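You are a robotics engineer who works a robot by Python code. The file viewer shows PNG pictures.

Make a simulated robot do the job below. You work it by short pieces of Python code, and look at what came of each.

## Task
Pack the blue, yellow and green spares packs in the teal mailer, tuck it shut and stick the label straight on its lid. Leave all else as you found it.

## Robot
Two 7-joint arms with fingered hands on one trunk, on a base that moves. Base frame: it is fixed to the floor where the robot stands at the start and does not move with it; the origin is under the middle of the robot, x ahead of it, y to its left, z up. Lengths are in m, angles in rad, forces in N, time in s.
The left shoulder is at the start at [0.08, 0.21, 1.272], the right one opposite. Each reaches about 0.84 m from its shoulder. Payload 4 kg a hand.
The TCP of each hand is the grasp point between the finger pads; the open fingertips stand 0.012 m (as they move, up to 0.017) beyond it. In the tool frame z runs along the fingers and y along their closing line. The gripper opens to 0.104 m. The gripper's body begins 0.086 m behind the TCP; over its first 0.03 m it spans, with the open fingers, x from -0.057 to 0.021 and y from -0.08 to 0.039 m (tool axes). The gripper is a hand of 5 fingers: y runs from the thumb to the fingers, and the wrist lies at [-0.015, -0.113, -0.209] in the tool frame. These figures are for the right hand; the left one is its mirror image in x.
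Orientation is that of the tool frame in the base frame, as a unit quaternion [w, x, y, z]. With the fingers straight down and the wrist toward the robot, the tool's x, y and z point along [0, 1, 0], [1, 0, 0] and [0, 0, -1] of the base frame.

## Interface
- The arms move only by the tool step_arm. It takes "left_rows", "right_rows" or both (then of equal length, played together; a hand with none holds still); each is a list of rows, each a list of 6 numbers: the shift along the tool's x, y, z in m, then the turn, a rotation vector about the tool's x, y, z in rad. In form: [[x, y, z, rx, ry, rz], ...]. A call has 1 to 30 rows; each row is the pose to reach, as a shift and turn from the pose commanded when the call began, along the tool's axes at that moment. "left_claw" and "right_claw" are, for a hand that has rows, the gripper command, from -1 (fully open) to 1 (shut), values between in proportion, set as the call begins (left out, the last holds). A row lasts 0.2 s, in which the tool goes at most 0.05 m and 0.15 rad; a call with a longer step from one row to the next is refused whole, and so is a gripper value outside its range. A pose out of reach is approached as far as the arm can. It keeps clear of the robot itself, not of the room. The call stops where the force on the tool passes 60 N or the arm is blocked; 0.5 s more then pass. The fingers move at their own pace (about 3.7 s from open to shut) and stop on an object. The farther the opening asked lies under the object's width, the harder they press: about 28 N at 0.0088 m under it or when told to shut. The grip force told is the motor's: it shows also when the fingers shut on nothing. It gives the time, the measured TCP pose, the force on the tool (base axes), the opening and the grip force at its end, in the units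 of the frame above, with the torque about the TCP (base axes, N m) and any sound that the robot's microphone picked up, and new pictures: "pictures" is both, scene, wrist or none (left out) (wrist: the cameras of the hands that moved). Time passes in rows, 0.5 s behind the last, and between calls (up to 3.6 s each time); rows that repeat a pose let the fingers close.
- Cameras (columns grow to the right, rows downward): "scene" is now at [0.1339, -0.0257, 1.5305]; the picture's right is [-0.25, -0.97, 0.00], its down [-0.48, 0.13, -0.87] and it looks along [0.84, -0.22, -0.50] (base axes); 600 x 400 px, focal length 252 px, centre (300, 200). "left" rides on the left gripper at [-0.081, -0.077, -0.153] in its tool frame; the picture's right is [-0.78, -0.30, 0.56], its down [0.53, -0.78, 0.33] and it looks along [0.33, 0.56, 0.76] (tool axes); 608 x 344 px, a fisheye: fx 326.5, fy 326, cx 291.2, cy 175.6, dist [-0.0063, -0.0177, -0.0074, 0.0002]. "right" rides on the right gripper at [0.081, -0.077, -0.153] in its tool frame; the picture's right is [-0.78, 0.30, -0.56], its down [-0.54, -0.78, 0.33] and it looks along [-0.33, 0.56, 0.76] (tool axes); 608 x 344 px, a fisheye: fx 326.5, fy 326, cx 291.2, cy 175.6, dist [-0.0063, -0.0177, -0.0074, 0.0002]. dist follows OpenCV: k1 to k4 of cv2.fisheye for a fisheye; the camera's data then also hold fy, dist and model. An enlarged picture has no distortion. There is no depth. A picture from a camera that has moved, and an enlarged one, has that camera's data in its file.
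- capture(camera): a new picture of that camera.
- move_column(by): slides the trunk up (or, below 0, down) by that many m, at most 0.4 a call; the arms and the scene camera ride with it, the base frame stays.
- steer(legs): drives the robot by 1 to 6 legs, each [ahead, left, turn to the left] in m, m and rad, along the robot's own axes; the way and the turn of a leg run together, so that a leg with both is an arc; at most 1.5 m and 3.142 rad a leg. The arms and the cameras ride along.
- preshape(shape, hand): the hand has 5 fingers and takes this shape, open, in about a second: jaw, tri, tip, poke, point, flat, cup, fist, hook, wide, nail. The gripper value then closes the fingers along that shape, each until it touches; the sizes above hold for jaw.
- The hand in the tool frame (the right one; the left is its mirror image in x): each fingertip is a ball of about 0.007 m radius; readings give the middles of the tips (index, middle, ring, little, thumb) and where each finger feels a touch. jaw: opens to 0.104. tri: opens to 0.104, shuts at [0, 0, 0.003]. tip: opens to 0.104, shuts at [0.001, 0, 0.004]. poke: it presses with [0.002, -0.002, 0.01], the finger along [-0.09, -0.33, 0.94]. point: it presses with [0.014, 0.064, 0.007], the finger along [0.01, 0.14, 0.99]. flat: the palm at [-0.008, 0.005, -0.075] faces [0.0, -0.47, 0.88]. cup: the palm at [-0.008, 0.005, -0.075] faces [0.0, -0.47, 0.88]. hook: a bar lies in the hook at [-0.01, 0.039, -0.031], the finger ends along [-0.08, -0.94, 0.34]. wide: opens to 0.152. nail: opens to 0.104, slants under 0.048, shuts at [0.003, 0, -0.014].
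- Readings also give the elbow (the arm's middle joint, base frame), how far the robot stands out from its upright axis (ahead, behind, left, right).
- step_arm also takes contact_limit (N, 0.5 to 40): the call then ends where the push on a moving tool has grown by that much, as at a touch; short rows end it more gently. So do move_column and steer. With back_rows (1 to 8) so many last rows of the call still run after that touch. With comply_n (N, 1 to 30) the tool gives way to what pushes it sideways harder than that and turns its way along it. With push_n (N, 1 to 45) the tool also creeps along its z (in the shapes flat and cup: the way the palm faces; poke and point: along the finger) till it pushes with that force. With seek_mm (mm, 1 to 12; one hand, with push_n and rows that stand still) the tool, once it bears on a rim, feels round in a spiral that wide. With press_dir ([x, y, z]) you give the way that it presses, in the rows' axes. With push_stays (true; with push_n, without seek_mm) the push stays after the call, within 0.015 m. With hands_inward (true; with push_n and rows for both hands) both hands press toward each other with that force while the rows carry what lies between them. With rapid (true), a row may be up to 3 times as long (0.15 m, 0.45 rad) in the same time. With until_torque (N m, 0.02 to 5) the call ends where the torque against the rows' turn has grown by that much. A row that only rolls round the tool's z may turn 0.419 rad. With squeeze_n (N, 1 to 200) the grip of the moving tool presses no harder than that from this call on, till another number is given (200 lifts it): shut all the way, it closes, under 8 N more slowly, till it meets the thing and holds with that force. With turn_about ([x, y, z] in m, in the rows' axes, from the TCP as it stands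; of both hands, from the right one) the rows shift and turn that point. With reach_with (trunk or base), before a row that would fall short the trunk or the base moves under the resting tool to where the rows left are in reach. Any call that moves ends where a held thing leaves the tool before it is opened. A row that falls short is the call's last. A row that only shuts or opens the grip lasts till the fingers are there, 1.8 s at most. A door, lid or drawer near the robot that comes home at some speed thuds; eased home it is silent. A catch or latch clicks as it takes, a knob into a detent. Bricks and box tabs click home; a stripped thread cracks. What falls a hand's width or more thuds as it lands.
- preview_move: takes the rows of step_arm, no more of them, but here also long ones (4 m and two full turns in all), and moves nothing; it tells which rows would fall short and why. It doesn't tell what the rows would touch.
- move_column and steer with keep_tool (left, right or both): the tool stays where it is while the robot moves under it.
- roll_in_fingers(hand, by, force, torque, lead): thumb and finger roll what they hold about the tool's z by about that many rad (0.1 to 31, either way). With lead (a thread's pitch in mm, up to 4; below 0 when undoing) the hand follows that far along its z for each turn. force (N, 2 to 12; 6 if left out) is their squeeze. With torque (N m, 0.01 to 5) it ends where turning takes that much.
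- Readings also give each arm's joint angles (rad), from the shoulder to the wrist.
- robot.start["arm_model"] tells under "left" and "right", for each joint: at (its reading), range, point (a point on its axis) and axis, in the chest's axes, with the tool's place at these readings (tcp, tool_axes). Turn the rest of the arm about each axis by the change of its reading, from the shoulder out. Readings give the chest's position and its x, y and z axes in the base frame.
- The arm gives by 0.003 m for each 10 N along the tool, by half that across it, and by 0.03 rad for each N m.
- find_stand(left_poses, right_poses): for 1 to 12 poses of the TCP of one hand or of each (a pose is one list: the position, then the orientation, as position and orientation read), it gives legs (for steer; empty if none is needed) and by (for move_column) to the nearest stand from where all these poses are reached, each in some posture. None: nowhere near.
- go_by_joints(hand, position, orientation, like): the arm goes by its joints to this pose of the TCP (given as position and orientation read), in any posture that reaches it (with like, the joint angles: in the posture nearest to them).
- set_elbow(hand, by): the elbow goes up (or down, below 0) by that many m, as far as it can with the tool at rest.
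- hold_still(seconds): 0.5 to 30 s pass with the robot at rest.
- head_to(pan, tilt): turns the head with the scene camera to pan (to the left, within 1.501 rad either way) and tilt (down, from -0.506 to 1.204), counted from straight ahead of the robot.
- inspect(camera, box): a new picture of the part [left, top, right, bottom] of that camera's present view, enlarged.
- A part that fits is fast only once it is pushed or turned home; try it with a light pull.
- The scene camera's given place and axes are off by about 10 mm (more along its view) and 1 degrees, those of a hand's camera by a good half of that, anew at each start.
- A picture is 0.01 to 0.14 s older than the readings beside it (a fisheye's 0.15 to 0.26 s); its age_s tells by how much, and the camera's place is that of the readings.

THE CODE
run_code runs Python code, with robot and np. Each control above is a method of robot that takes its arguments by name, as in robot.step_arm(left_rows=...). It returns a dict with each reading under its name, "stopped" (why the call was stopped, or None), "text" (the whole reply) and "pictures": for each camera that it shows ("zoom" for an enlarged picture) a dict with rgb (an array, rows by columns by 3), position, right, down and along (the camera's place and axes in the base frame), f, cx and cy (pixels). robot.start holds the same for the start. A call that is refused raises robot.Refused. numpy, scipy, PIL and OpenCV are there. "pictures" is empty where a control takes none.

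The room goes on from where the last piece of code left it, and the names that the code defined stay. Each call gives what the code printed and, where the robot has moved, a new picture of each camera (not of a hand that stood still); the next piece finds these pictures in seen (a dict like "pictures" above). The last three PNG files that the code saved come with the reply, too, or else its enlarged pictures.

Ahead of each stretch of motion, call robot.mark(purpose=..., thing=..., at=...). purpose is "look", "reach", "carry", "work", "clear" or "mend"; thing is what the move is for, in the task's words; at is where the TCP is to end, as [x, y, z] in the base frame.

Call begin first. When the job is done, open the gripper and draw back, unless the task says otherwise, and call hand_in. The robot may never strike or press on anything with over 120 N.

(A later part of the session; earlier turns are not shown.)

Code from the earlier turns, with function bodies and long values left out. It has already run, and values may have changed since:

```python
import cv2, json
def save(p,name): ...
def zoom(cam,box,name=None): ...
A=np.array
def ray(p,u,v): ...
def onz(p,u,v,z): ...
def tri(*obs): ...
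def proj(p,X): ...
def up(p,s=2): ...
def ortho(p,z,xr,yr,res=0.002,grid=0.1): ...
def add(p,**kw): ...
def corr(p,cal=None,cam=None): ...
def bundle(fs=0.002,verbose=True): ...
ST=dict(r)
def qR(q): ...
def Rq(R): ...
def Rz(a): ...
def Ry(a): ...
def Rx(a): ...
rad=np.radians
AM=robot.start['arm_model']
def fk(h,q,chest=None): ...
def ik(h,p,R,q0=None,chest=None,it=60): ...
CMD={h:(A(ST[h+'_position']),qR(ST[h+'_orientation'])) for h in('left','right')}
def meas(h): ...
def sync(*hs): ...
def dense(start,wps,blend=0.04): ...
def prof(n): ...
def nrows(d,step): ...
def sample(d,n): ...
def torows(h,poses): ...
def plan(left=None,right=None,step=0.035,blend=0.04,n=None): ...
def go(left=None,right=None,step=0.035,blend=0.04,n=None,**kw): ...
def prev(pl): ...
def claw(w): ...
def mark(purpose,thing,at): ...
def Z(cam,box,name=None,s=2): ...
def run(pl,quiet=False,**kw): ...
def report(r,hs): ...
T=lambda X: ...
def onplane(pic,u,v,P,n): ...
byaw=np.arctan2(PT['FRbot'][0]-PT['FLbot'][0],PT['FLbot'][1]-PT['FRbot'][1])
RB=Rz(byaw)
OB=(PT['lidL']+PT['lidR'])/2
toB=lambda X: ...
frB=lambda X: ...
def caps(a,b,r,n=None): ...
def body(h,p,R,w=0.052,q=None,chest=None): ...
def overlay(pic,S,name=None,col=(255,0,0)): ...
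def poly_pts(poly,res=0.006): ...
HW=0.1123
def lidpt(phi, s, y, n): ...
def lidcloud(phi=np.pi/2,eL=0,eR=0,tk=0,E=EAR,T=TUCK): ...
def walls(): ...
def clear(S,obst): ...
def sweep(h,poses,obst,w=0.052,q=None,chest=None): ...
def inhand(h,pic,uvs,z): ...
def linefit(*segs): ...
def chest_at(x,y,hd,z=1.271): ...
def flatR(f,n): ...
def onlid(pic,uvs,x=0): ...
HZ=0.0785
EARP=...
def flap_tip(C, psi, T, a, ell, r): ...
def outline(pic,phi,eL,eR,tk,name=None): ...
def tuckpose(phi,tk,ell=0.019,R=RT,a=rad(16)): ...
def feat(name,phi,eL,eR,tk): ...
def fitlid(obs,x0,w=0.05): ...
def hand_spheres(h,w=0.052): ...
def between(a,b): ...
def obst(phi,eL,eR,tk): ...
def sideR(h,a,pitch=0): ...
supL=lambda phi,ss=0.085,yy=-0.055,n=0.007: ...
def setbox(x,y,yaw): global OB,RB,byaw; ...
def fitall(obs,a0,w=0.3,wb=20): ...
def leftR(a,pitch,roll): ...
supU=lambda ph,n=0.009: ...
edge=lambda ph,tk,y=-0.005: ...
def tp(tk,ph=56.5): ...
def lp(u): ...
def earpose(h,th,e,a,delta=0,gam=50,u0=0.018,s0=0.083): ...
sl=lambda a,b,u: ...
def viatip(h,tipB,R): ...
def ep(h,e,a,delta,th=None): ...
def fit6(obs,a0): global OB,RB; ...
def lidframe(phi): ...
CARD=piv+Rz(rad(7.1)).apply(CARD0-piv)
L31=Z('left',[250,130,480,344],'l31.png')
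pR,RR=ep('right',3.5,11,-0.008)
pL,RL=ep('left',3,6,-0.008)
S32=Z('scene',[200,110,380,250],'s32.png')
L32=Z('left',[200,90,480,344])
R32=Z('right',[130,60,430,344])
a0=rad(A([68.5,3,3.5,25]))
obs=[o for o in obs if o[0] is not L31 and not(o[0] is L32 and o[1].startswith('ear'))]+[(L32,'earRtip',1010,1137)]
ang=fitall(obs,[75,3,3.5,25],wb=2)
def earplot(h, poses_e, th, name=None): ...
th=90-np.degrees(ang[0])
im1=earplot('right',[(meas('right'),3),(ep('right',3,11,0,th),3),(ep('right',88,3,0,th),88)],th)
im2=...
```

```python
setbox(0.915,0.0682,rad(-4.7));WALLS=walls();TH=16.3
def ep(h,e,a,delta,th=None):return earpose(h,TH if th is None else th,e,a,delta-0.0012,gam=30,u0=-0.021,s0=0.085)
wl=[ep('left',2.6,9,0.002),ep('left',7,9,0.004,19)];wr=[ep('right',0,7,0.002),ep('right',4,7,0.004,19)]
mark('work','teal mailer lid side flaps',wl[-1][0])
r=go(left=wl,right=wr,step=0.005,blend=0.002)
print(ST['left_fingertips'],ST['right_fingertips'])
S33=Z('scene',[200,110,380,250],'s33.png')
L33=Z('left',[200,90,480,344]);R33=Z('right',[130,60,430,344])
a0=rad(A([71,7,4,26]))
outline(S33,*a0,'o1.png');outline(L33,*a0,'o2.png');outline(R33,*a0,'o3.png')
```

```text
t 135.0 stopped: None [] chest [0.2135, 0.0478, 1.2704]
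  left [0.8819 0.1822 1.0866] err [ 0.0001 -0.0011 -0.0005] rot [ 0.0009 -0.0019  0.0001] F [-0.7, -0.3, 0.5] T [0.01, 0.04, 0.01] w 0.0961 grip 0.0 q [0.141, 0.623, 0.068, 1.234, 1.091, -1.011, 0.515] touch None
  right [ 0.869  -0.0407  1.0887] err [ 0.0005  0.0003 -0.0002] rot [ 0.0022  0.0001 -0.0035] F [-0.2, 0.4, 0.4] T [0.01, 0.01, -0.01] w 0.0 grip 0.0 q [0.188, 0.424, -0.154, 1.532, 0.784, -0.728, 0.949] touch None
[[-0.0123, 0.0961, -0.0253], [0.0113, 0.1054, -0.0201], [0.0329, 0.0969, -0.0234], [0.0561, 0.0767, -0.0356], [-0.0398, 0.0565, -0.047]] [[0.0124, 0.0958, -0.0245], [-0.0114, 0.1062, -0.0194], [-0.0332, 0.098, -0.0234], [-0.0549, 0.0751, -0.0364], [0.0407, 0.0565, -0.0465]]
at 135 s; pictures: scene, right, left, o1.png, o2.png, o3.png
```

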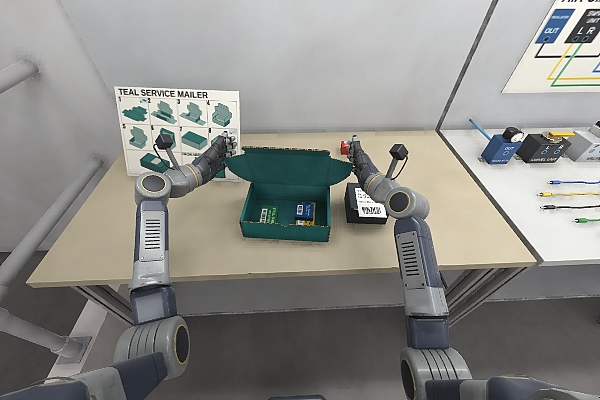

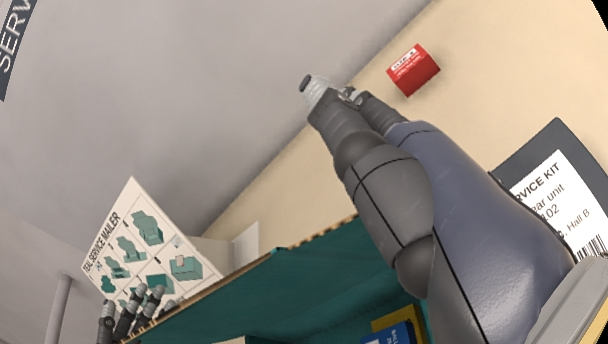

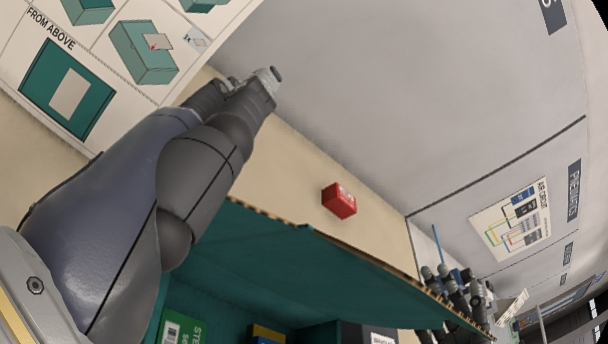

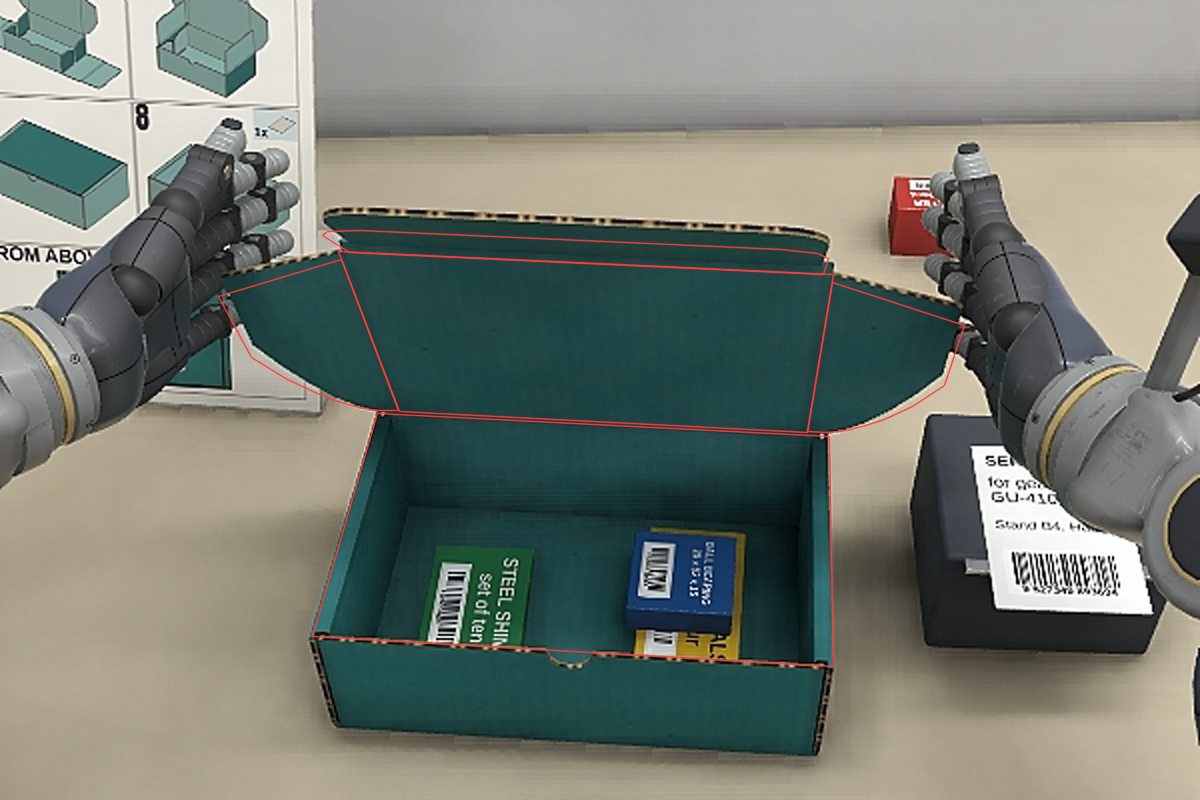

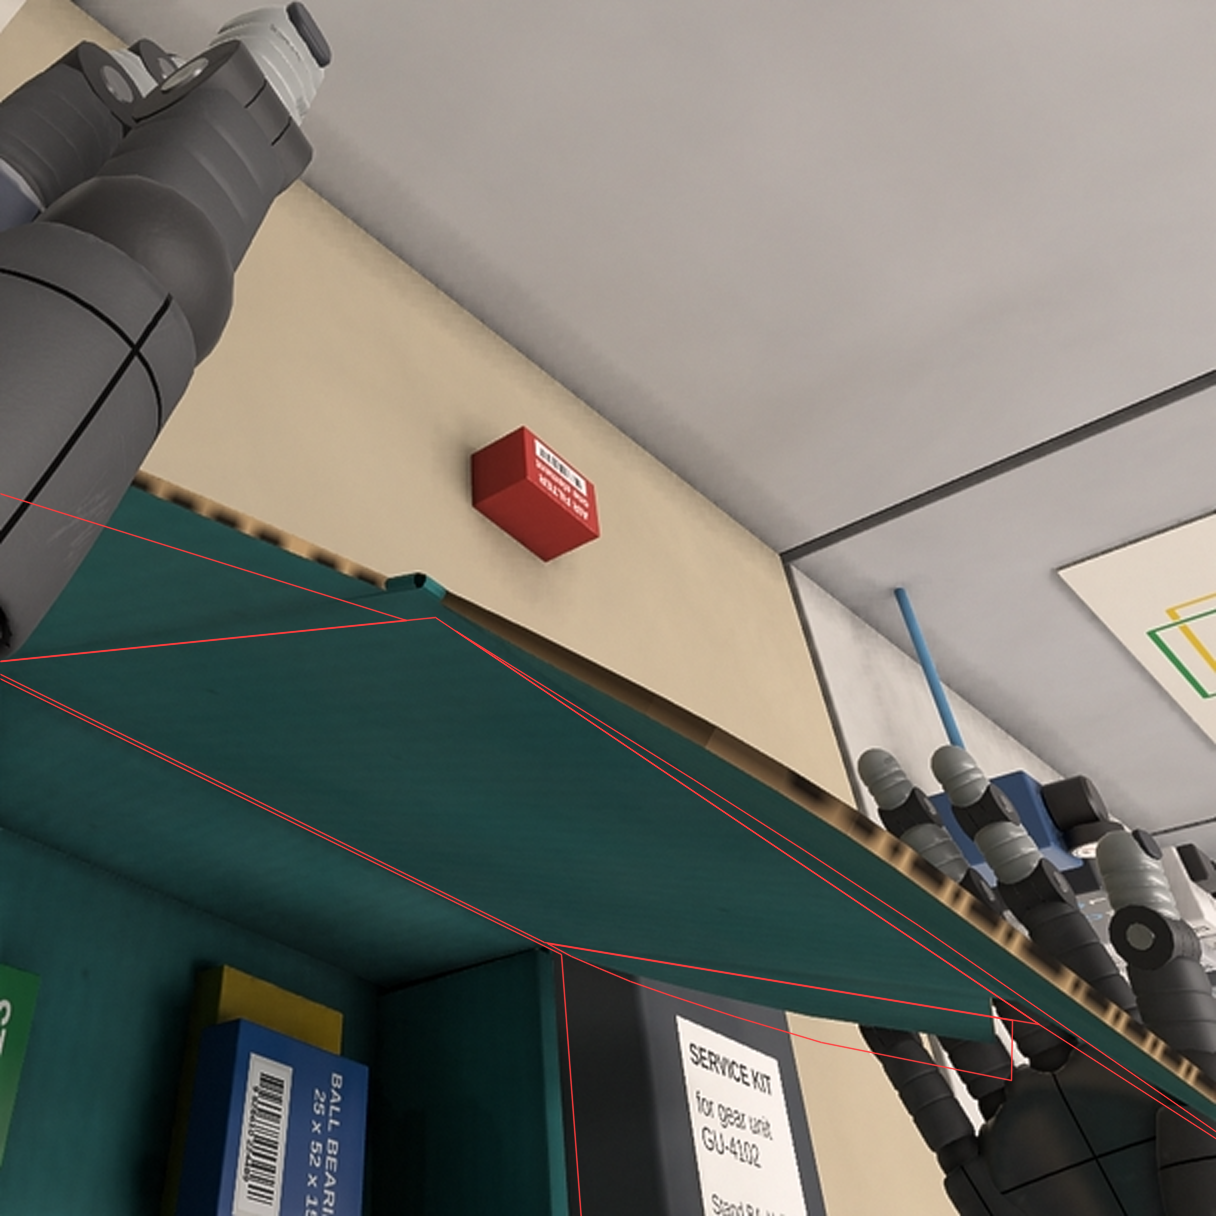

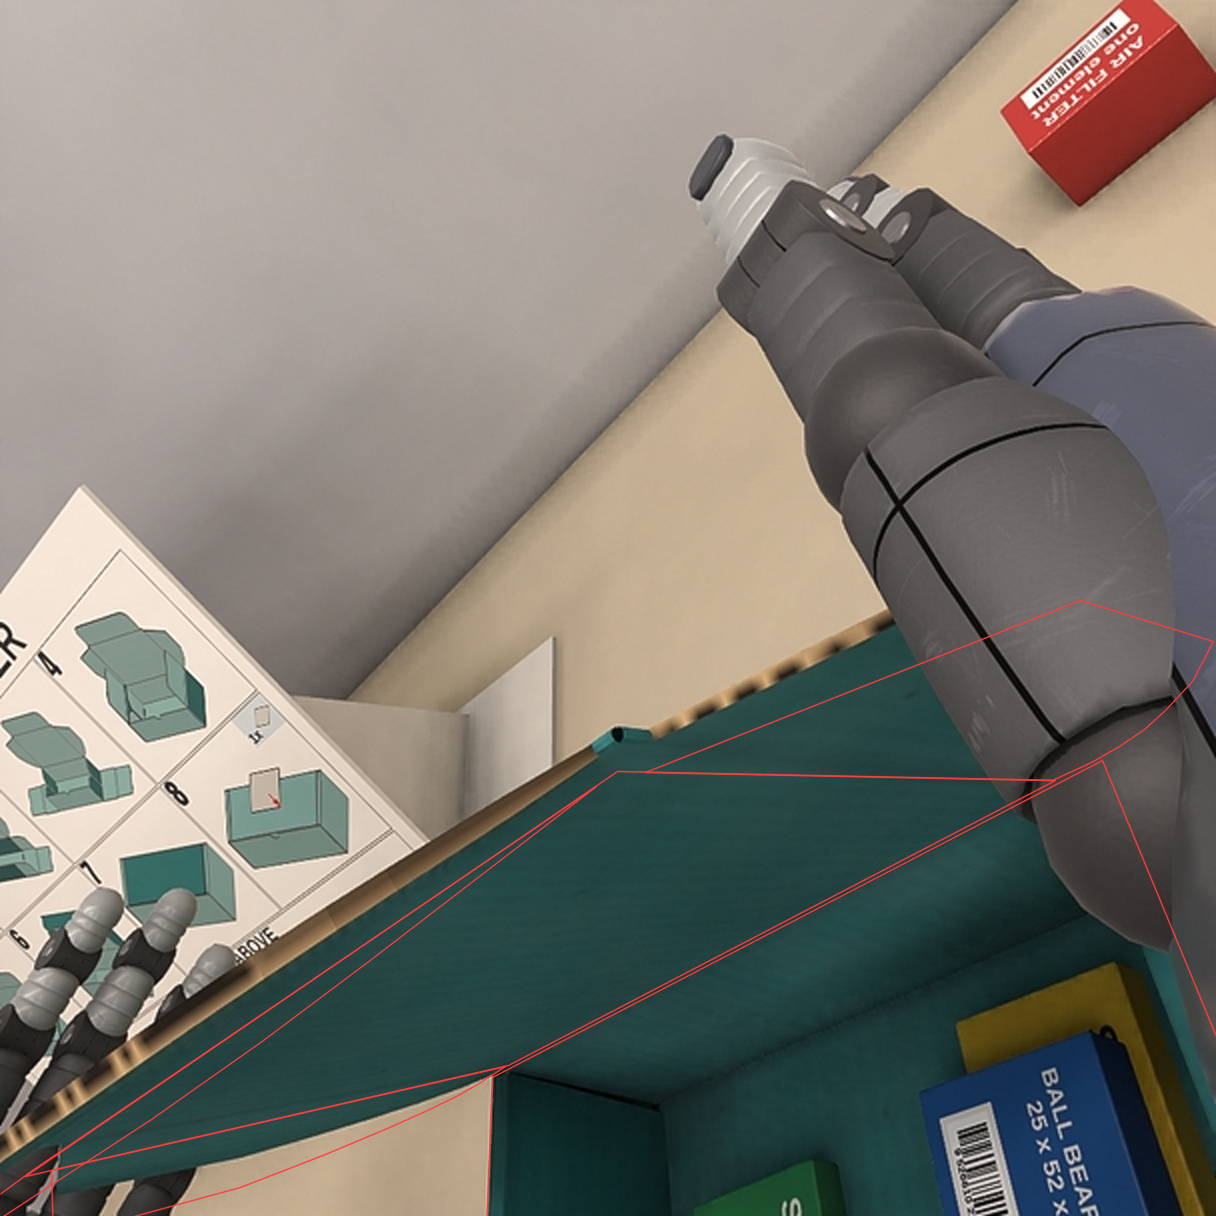

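```python
yh=RB.apply([0,1,0])
pl={h:[(CMD[h][0]-sg*yh*0.001*(i+1),CMD[h][1]) for i in range(12)] for h,sg in(('left',1),('right',-1))}
C0=dict(CMD)
r=run(pl,contact_limit=3)
print(r['text'])
for h in('left','right'):print(h,(meas(h)[0]-C0[h][0])@yh)
S34=Z('scene',[200,110,380,250])
L34=Z('left',[200,90,480,344]);R34=Z('right',[130,60,430,344])
outline(S34,*ang,'o1.png');outline(L34,*ang,'o2.png');outline(R34,*ang,'o3.png')
```

```text
t 137.9 stopped: stopped in row 12 (left hand): the force on the tool changed by as much as was asked; the commanded pose now lies on the row's line, as far along as the tool got [] chest [0.2135, 0.0475, 1.2704]
  left [0.8829 0.174  1.0866] err [ 0.0019 -0.0002 -0.0005] rot [ 0.0072 -0.0012  0.0038] F [0.2, 1.7, 0.1] T [0.15, -0.02, 0.04] w 0.0961 grip 0.1 q [0.126, 0.618, 0.063, 1.248, 1.075, -0.995, 0.531] touch [None, None, None, [0.053, 0.0496, -0.0549], None]
  right [ 0.8705 -0.031   1.0905] err [ 0.0012 -0.0001  0.0016] rot [-0.0015 -0.002  -0.0043] F [0.5, -2.5, -0.4] T [-0.13, 0.01, -0.02] w 0.0 grip 0.1 q [0.168, 0.429, -0.157, 1.531, 0.75, -0.714, 0.979] touch [None, None, None, [-0.0519, 0.0473, -0.0561], None]
t: 137.9
left_position: [0.8829, 0.174, 1.0866]
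left_orientation: [0.488, 0.416, 0.631, -0.436]
left_ft_force: [0.2, 1.7, 0.1]
left_wrist_torque: [0.15, -0.02, 0.04]
left_gripper_width: 0.0961
left_finger_force: 0.1
left_shape: flat
left_fingertips: [[-0.0123, 0.0961, -0.0253], [0.0113, 0.1054, -0.0201], [0.0329, 0.0969, -0.0234], [0.0561, 0.0767, -0.0356], [-0.0398, 0.0565, -0.047]]
left_touch: [-, -, -, [0.053, 0.0496, -0.0549], -]
left_joint angles: [0.126, 0.618, 0.063, 1.248, 1.075, -0.995, 0.531]
left_elbow: [0.4424, 0.2838, 1.0137]
right_position: [0.8705, -0.031, 1.0905]
right_orientation: [-0.391, 0.665, 0.348, 0.533]
right_ft_force: [0.5, -2.5, -0.4]
right_wrist_torque: [-0.13, 0.01, -0.02]
right_gripper_width: 0.0
right_finger_force: 0.1
right_shape: flat
right_fingertips: [[0.0124, 0.0958, -0.0245], [-0.0114, 0.1062, -0.0194], [-0.0332, 0.098, -0.0234], [-0.0552, 0.0758, -0.0365], [0.0407, 0.0565, -0.0465]]
right_touch: [-, -, -, [-0.0519, 0.0473, -0.0561], -]
right_joint angles: [0.168, 0.429, -0.157, 1.531, 0.75, -0.714, 0.979]
right_elbow: [0.4014, -0.1763, 0.9903]
left joints allow a turn about the tool's z of: [1.396, -1.92]
right joints allow a turn about the tool's z of: [2.793, -0.175]
trunk travel left (down, up): [-0.645, 0.195]
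robot x, y, heading: [0.2112, 0.0472, 0.028]
stands out: [0.781, 0.27, 0.342, 0.288]
chest position: [0.2135, 0.0475, 1.2704]
chest axes: [[0.9996, 0.0287, -0.0028], [-0.0287, 0.9996, 0.0002], [0.0028, -0.0001, 1.0]]
head pan, tilt: [-0.051, 0.799]
stopped in row 12 (left hand): the force on the tool changed by as much as was asked; the commanded pose now lies on the row's line, as far along as the tool got
left -0.009187510186954004
right 0.0101133970497541
at 138 s; pictures: scene, right, left, o1.png, o2.png, o3.png
```

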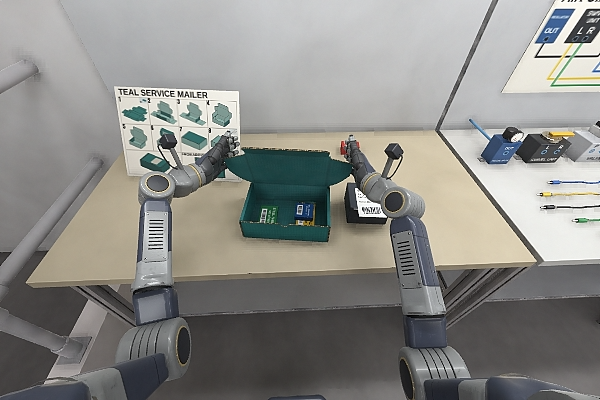

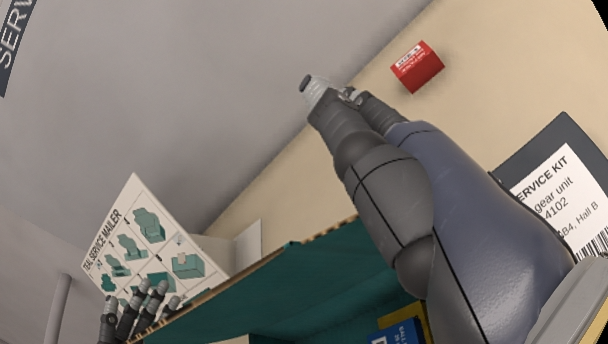

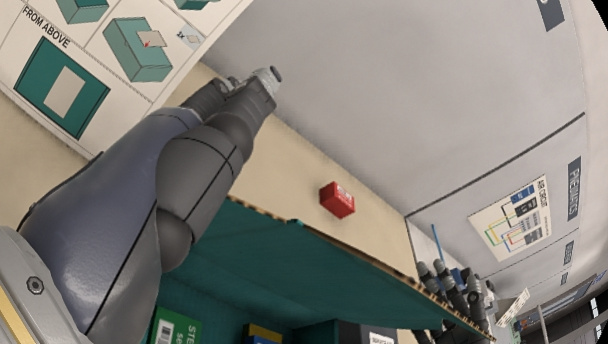

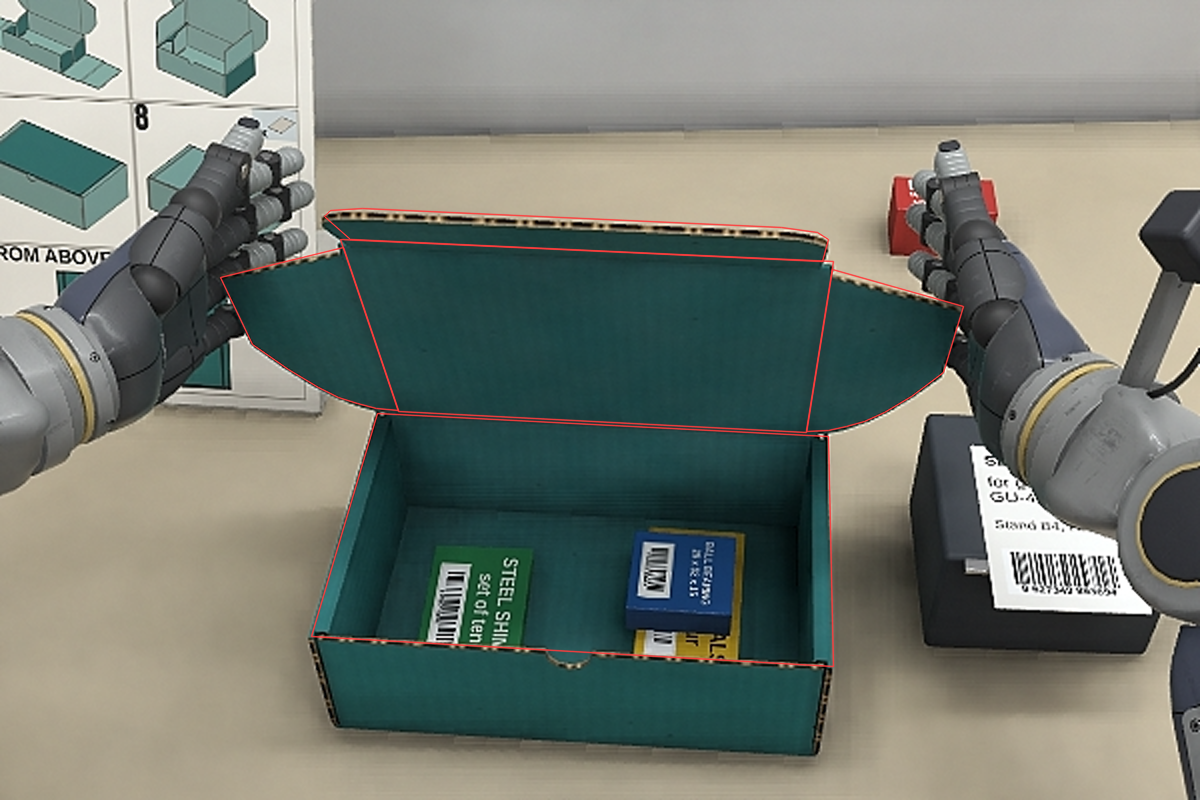

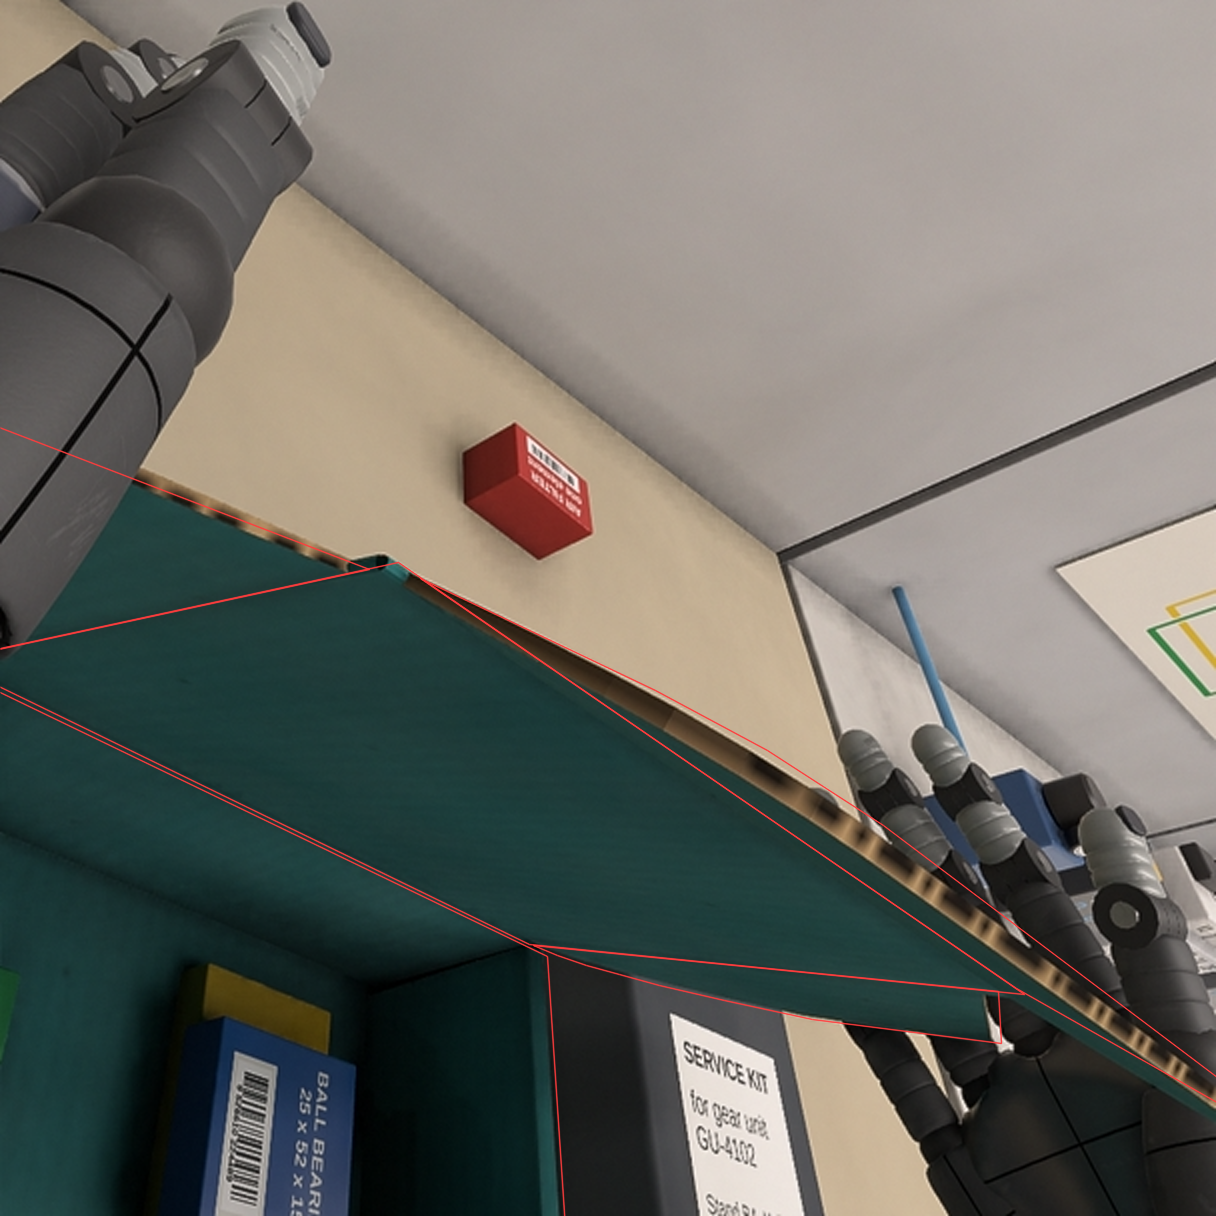

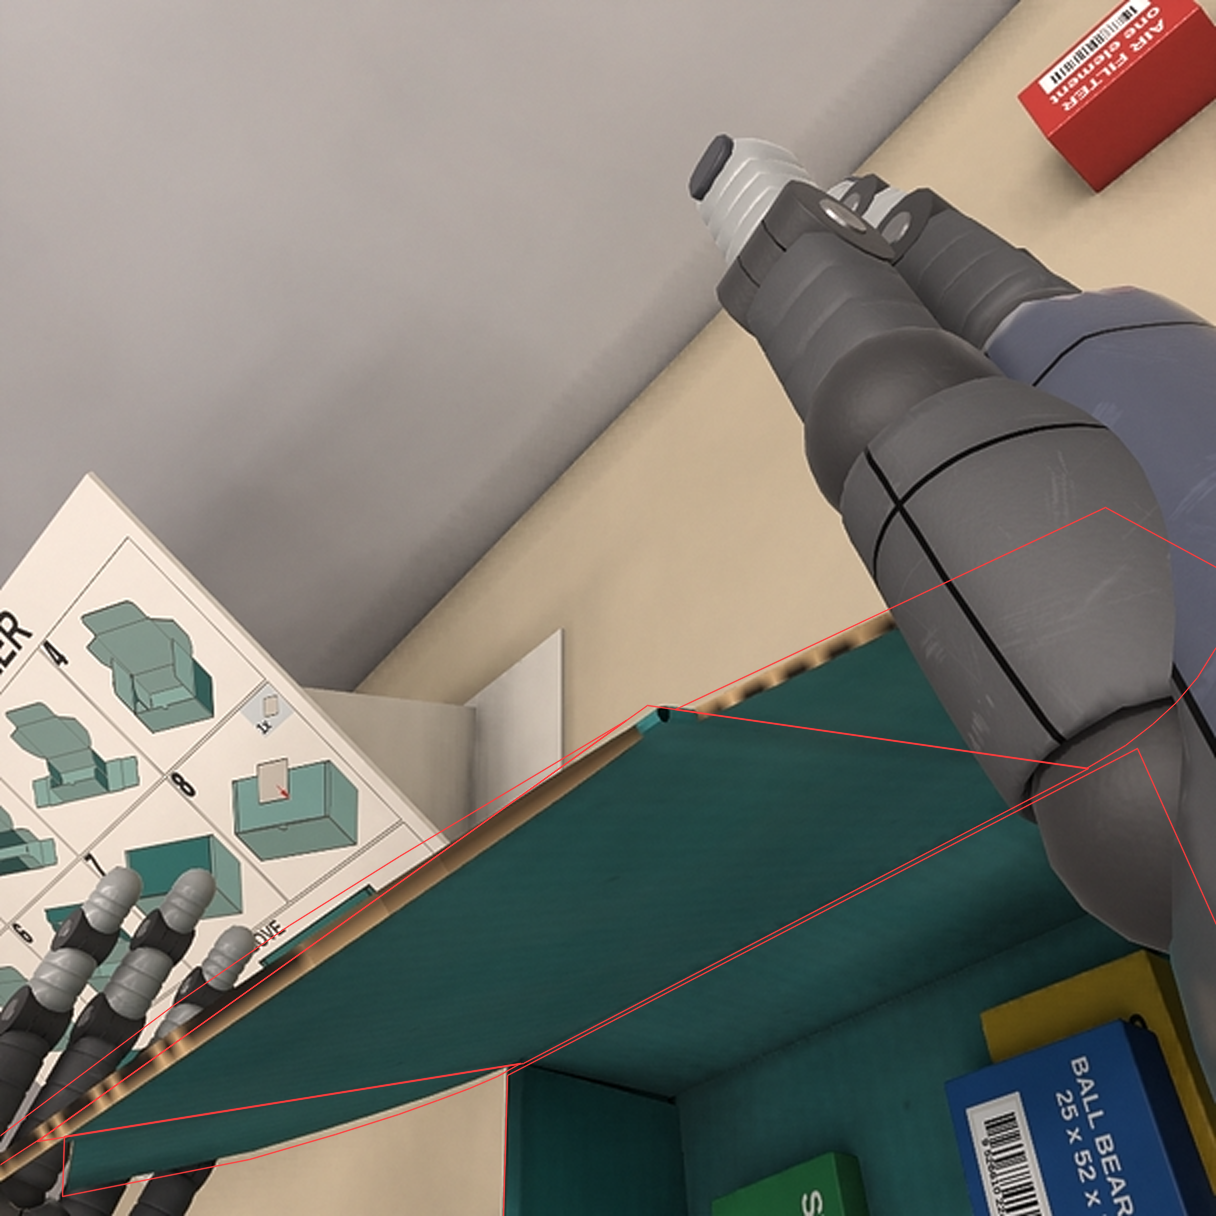

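```python
CT={'left':A([0.053,0.0496,-0.0549]),'right':A([-0.0519,0.0473,-0.0561])}
def tolid(P,th):
    ph=rad(90-th);Pb=toB(P);x,z=Pb[...,0],Pb[...,2]-HZ
    return np.stack([-x*np.cos(ph)+z*np.sin(ph),Pb[...,1],-x*np.sin(ph)-z*np.cos(ph)],-1)
for h in CT:
    p,R=meas(h);print(h,'meas',tolid(p+R.apply(CT[h]),TH),'cmd',tolid(CMD[h][0]+CMD[h][1].apply(CT[h]),TH));print(tolid(p+R.apply(ST[h+'_fingertips']),TH))
print(AM['right']['range'],AM['left']['range'])
def cp(h,th,e,a,delta,gam=27.3,sc=0.076,box=None):
    sv=(OB[0],OB[1],byaw)
    if box is not None:setbox(*box)
    sg=1 if h=='left' else -1;R=earpose(h,th,e,a,0,gam)[1];e=rad(e)
    E=lidpt(rad(90-th),sc,sg*(HW+0.0635*np.cos(e)+0.0015*np.sin(e)-delta),0.0635*np.sin(e))
    setbox(*sv)
    return E-R.apply(CT[h]),R
for yaw in(-4.7,0,3,6):
  for h in CT:
    for th,gam in((18,27),(55,60)):
        P=cp(h,th,88,-6,0.003,gam,box=(0.9,0.08,rad(yaw)));q,e=ik(h,*P);print(yaw,h,th,round(e,4),q)
```

```text
left meas [ 0.0811  0.1759 -0.0001] cmd [0.0816 0.1755 0.0015]
[[ 0.1138  0.159  -0.0772]
 [ 0.0879  0.1594 -0.0759]
 [ 0.0729  0.1614 -0.058 ]
 [ 0.0632  0.1676 -0.027 ]
 [ 0.159   0.1631 -0.0501]]
right meas [ 0.0853 -0.1754 -0.001 ] cmd [ 0.0839 -0.1753  0.0004]
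[[ 0.116  -0.1606 -0.0805]
 [ 0.0896 -0.1613 -0.08  ]
 [ 0.0744 -0.1633 -0.062 ]
 [ 0.0666 -0.1683 -0.0294]
 [ 0.1618 -0.1643 -0.0537]]
[[-1.8675, 1.8675], [-1.15192, 2.16421], [-2.56563, 2.56563], [0.03491, 2.56563], [-2.86234, 2.86234], [-2.00713, 2.00713], [-3.00197, 3.00197]] [[-1.8675, 1.8675], [-1.15192, 2.16421], [-2.56563, 2.56563], [0.03491, 2.56563], [-2.86234, 2.86234], [-2.00713, 2.00713], [-3.00197, 3.00197]]
-4.7 left 18 0.0 [-0.0794  0.2374  0.0536  1.6267  0.8103 -0.6002  0.8808]
-4.7 left 55 0.0001 [-0.0666  0.1229  0.078   1.4845  1.4041 -0.5088  0.2708]
-4.7 right 18 0.0 [-0.3025  0.1884 -0.0304  1.678  -0.2325 -0.437   1.8972]
-4.7 right 55 0.0001 [-0.6136  0.0638  0.3099  1.5435 -0.4196 -0.0853  2.0865]
0 left 18 0.0001 [-0.1581  0.1974  0.0568  1.673   0.5727 -0.5067  1.1074]
0 left 55 0.0 [-0.1158  0.0754  0.0391  1.5332  1.327  -0.3428  0.3555]
0 right 18 0.0 [-0.1446  0.2004 -0.1159  1.6656  0.1442 -0.4266  1.5512]
0 right 55 0.0002 [ 0.0402  0.0773 -0.2885  1.5305  0.9411 -0.1305  0.7665]
3 left 18 0.0 [-0.2271  0.1787  0.0753  1.6945  0.3735 -0.4635  1.2954]
3 left 55 0.0001 [-0.1506  0.0526  0.0138  1.5563  1.2104 -0.2352  0.4748]
3 right 18 0.0 [-0.0566  0.2158 -0.1596  1.6491  0.3744 -0.445   1.3403]
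3 right 55 0.0002 [ 0.0968  0.0952 -0.2915  1.5132  1.2399 -0.2243  0.4724]
6 left 18 0.0 [-0.3138  0.1659  0.1109  1.7094  0.1426 -0.4383  1.5122]
6 left 55 0.0001 [-0.2031  0.0365  0.005   1.5712  0.921  -0.1342  0.7651]
6 right 18 0.0 [ 0.0103  0.2365 -0.1831  1.6262  0.5785 -0.4804  1.1526]
6 right 55 0.0001 [ 0.1301  0.1189 -0.2739  1.4887  1.3623 -0.3233  0.354 ]
at 138 s; pictures: none, as the robot has not moved
```

```python
SC={'left':0.0812,'right':0.0835}
def cq(h,th,e,a,d,**k):return cp(h,th,e,a,d,gam=k.pop('gam',27.3+(th-16.3)*0.5),sc=SC[h],**k)
def pathrows(fl,fr,n):
    u=prof(n)[0];return {'left':[fl(x) for x in u],'right':[fr(x) for x in u]}
I=np.interp
fl=lambda u:cq('left',I(u,[0,.08,.4,1],[16.3,16.3,18.5,18.5]),I(u,[0,.08,.4,1],[1.4,1.8,9,35]),I(u,[0,1],[9,8]),I(u,[0,.08,.4,1],[0.0003,0.002,0.0025,0.004]))
fr=lambda u:cq('right',I(u,[0,.08,.4,1],[16.3,16.3,18.5,18.5]),I(u,[0,.08,.4,1],[0.4,0.8,6,9]),I(u,[0,1],[7,7]),I(u,[0,.08,.4,1],[0.0005,0.002,0.0025,0.004]))
print(fl(0)[0]-CMD['left'][0],fr(0)[0]-CMD['right'][0],(fl(0)[1]*CMD['left'][1].inv()).magnitude())
mark('work','teal mailer lid side flaps',cq('left',18.5,88,-5,0.003)[0])
r=run(pathrows(fl,fr,12))
def look(a0,lb=[200,90,480,344],rb=[130,60,430,344]):
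    global Sx,Lx,Rx_
    Sx=Z('scene',[200,110,380,250]);Lx=Z('left',lb);Rx_=Z('right',rb);a0=rad(A(a0,float))
    outline(Sx,*a0,'o1.png');save(cv2.resize(np.hstack([outline(Lx,*a0),outline(Rx_,*a0)]),None,fx=0.7,fy=0.7,interpolation=cv2.INTER_AREA),'o2.png')
look([71.5,35,9,26])
```

```text
[-0.      0.0005  0.0002] [-0.     -0.0003  0.    ] 0.007393915588302341
t 140.8 stopped: None [] chest [0.2136, 0.0487, 1.2707]
  left [0.8439 0.1636 1.0738] err [-0.0003  0.0005 -0.0012] rot [0.0043 0.0029 0.0063] F [-0.4, 2.5, 0.0] T [0.11, -0.05, 0.09] w 0.0961 grip 0.1 q [0.105, 0.464, 0.07, 1.414, 1.077, -0.965, 0.552] touch [None, None, None, [0.0516, 0.0452, -0.0531], None]
  right [ 0.8568 -0.0285  1.0855] err [ 0.0001 -0.0025  0.001 ] rot [-0.0102 -0.0089 -0.005 ] F [0.6, -3.3, 0.4] T [-0.23, -0.01, -0.05] w 0.0 grip 0.0 q [0.166, 0.379, -0.161, 1.569, 0.763, -0.684, 0.944] touch [None, None, None, [-0.0522, 0.0485, -0.0572], None]
at 141 s; pictures: scene, right, left, o1.png, o2.png
```

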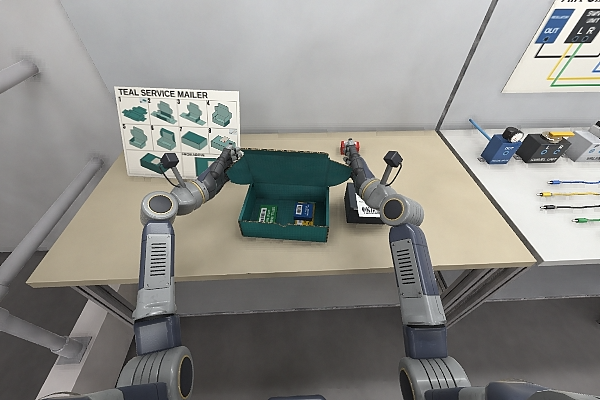

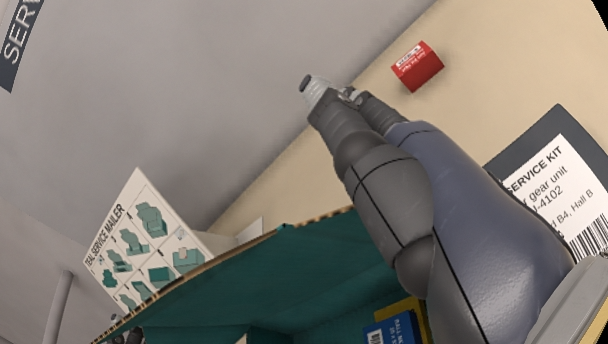

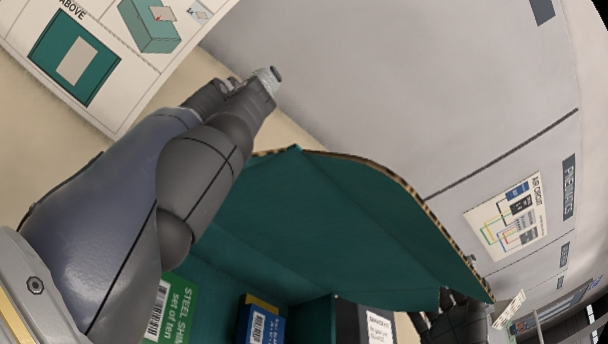

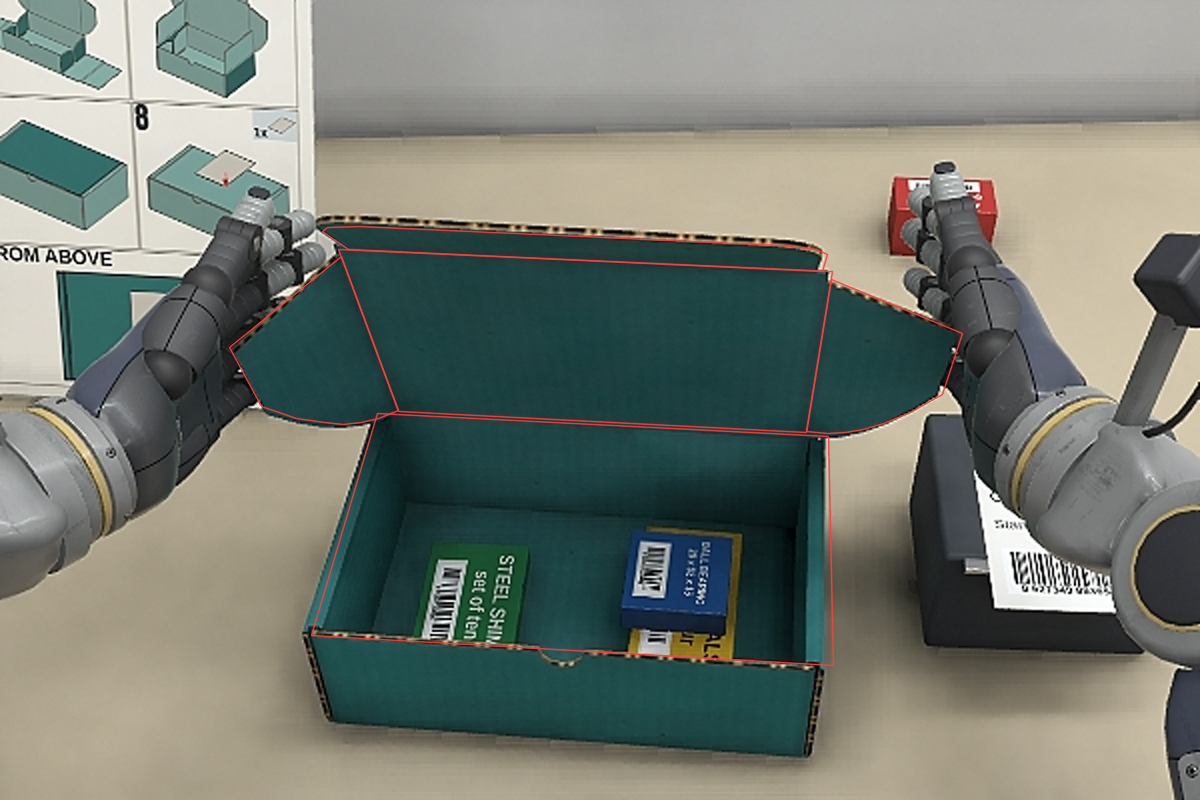

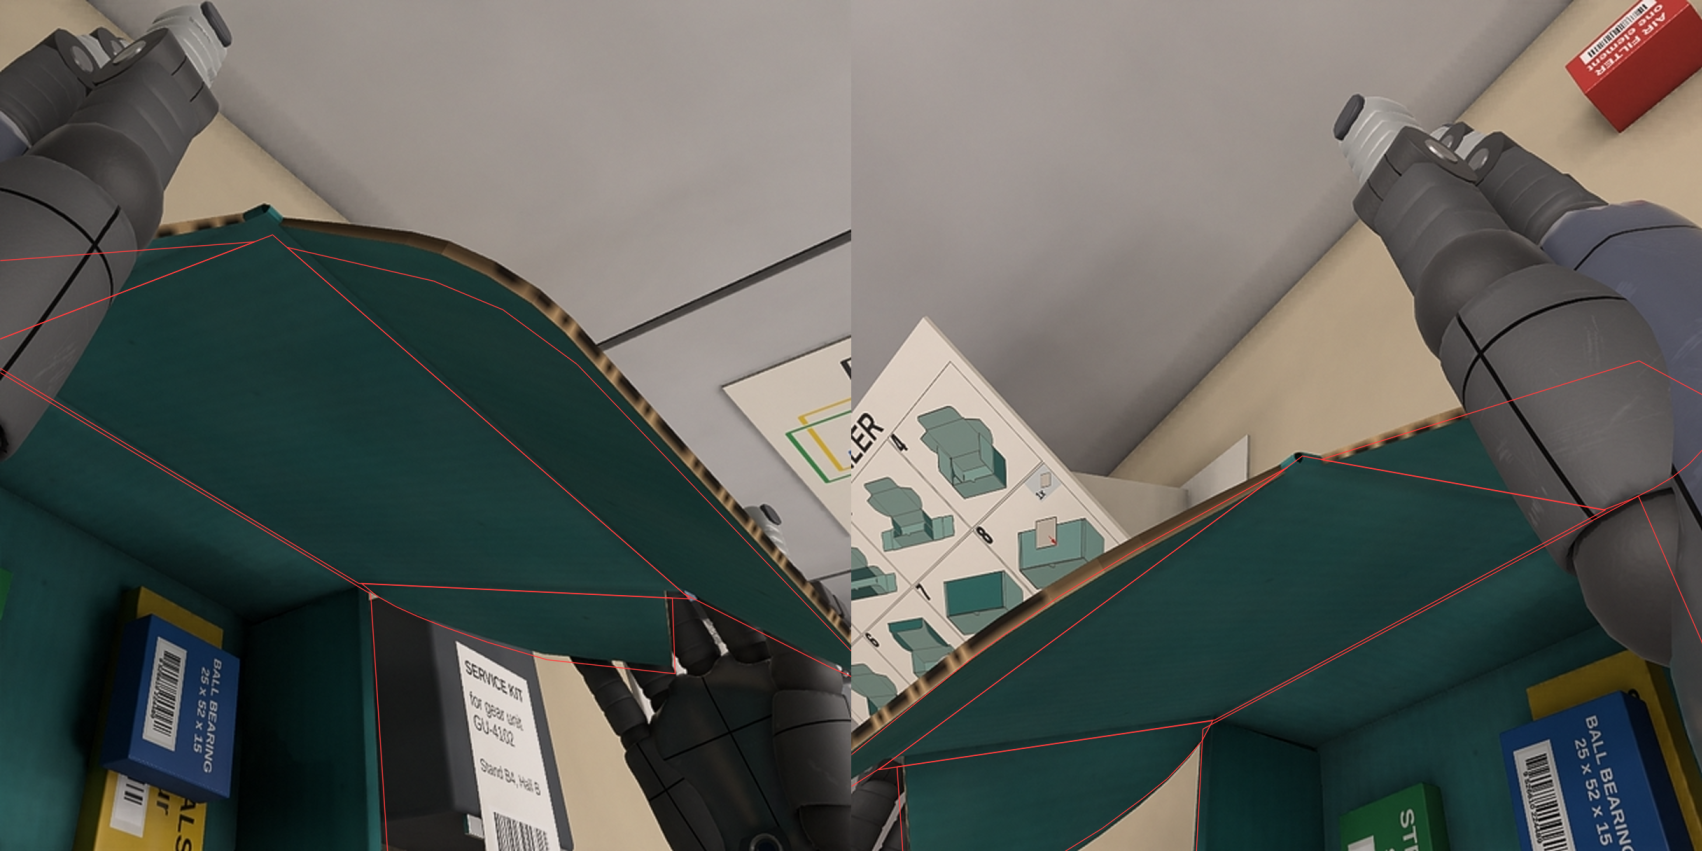

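```python
TIPS={h:A(ST[h+'_fingertips']) for h in CT}
def cr(h,th,e,a,d,box=None,**k):
    sv=(OB[0],OB[1],byaw)
    if box is not None:setbox(*box)
    sg=1 if h=='left' else -1;p,R=cq(h,th,e,a,0,**k);T=tolid(p+R.apply(TIPS[h][[3]]),th);er=rad(e)
    y=sg*T[:,1]-HW;off=y*np.sin(er)-T[:,2]*np.cos(er);pen=max(0,(0.0085-off).max())
    p=p+RB.apply([0,sg,0])*(pen/max(np.sin(er),0.5)-d);setbox(*sv);return p,R
fl=lambda u:cr('left',18.5,I(u,[0,.8,1],[35,89,89]),I(u,[0,.7,1],[8,1,1]),I(u,[0,.3,.8,1],[0.004,0.003,0.002,0.002]))
fr=lambda u:cr('right',18.5,I(u,[0,.6,1],[9,14,32]),7,I(u,[0,.3,1],[0.004,0.003,0.003]))
pl=pathrows(fl,fr,14)
print([np.round(p,3) for p,_ in pl['left']])
sweep('left',pl['left'],dict(walls=WALLS,card=CARD),'flat')
r=run(pl)
look([71.5,89,32,26])
print(ST['left_fingertips'])
```

```text
[array([0.843, 0.162, 1.075]), array([0.84 , 0.16 , 1.074]), array([0.836, 0.156, 1.073]), array([0.833, 0.152, 1.072]), array([0.83 , 0.149, 1.071]), array([0.828, 0.146, 1.07 ]), array([0.827, 0.143, 1.07 ]), array([0.826, 0.139, 1.069]), array([0.825, 0.136, 1.069]), array([0.824, 0.132, 1.069]), array([0.824, 0.131, 1.069]), array([0.824, 0.131, 1.069]), array([0.824, 0.131, 1.069]), array([0.824, 0.131, 1.069])]
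left ik err 0.0002 q [-0.0088  0.3215  0.048   1.5553  0.9447 -0.7596  0.7262] {'walls': (0.0437, 9), 'card': (0.142, 0), 'table': (0.1202, 13), 'wall': (0.3994, 0)}
t 144.6 stopped: None [] chest [0.214, 0.0487, 1.2707]
  left [0.8256 0.1312 1.0687] err [ 0.0014 -0.     -0.0005] rot [0.0067 0.0036 0.0074] F [0.2, 4.5, -1.0] T [0.14, 0.02, 0.18] w 0.0961 grip 0.1 q [-0.01, 0.318, 0.049, 1.573, 0.922, -0.766, 0.744] touch [None, None, [0.0337, 0.0953, -0.0222], [0.0548, 0.072, -0.0295], None]
  right [ 0.8357 -0.0187  1.078 ] err [ 0.0009 -0.0018  0.001 ] rot [-0.0065 -0.0067 -0.0042] F [-0.3, -3.8, -0.2] T [-0.24, -0.02, -0.03] w 0.0 grip 0.0 q [0.15, 0.302, -0.166, 1.639, 0.733, -0.67, 0.96] touch [None, None, None, [-0.0536, 0.0507, -0.0551], None]
[[-0.0123, 0.0961, -0.0253], [0.0113, 0.1054, -0.0201], [0.0337, 0.0983, -0.0246], [0.0549, 0.0741, -0.0334], [-0.0398, 0.0565, -0.047]]
at 145 s; pictures: scene, right, left, o1.png, o2.png
```

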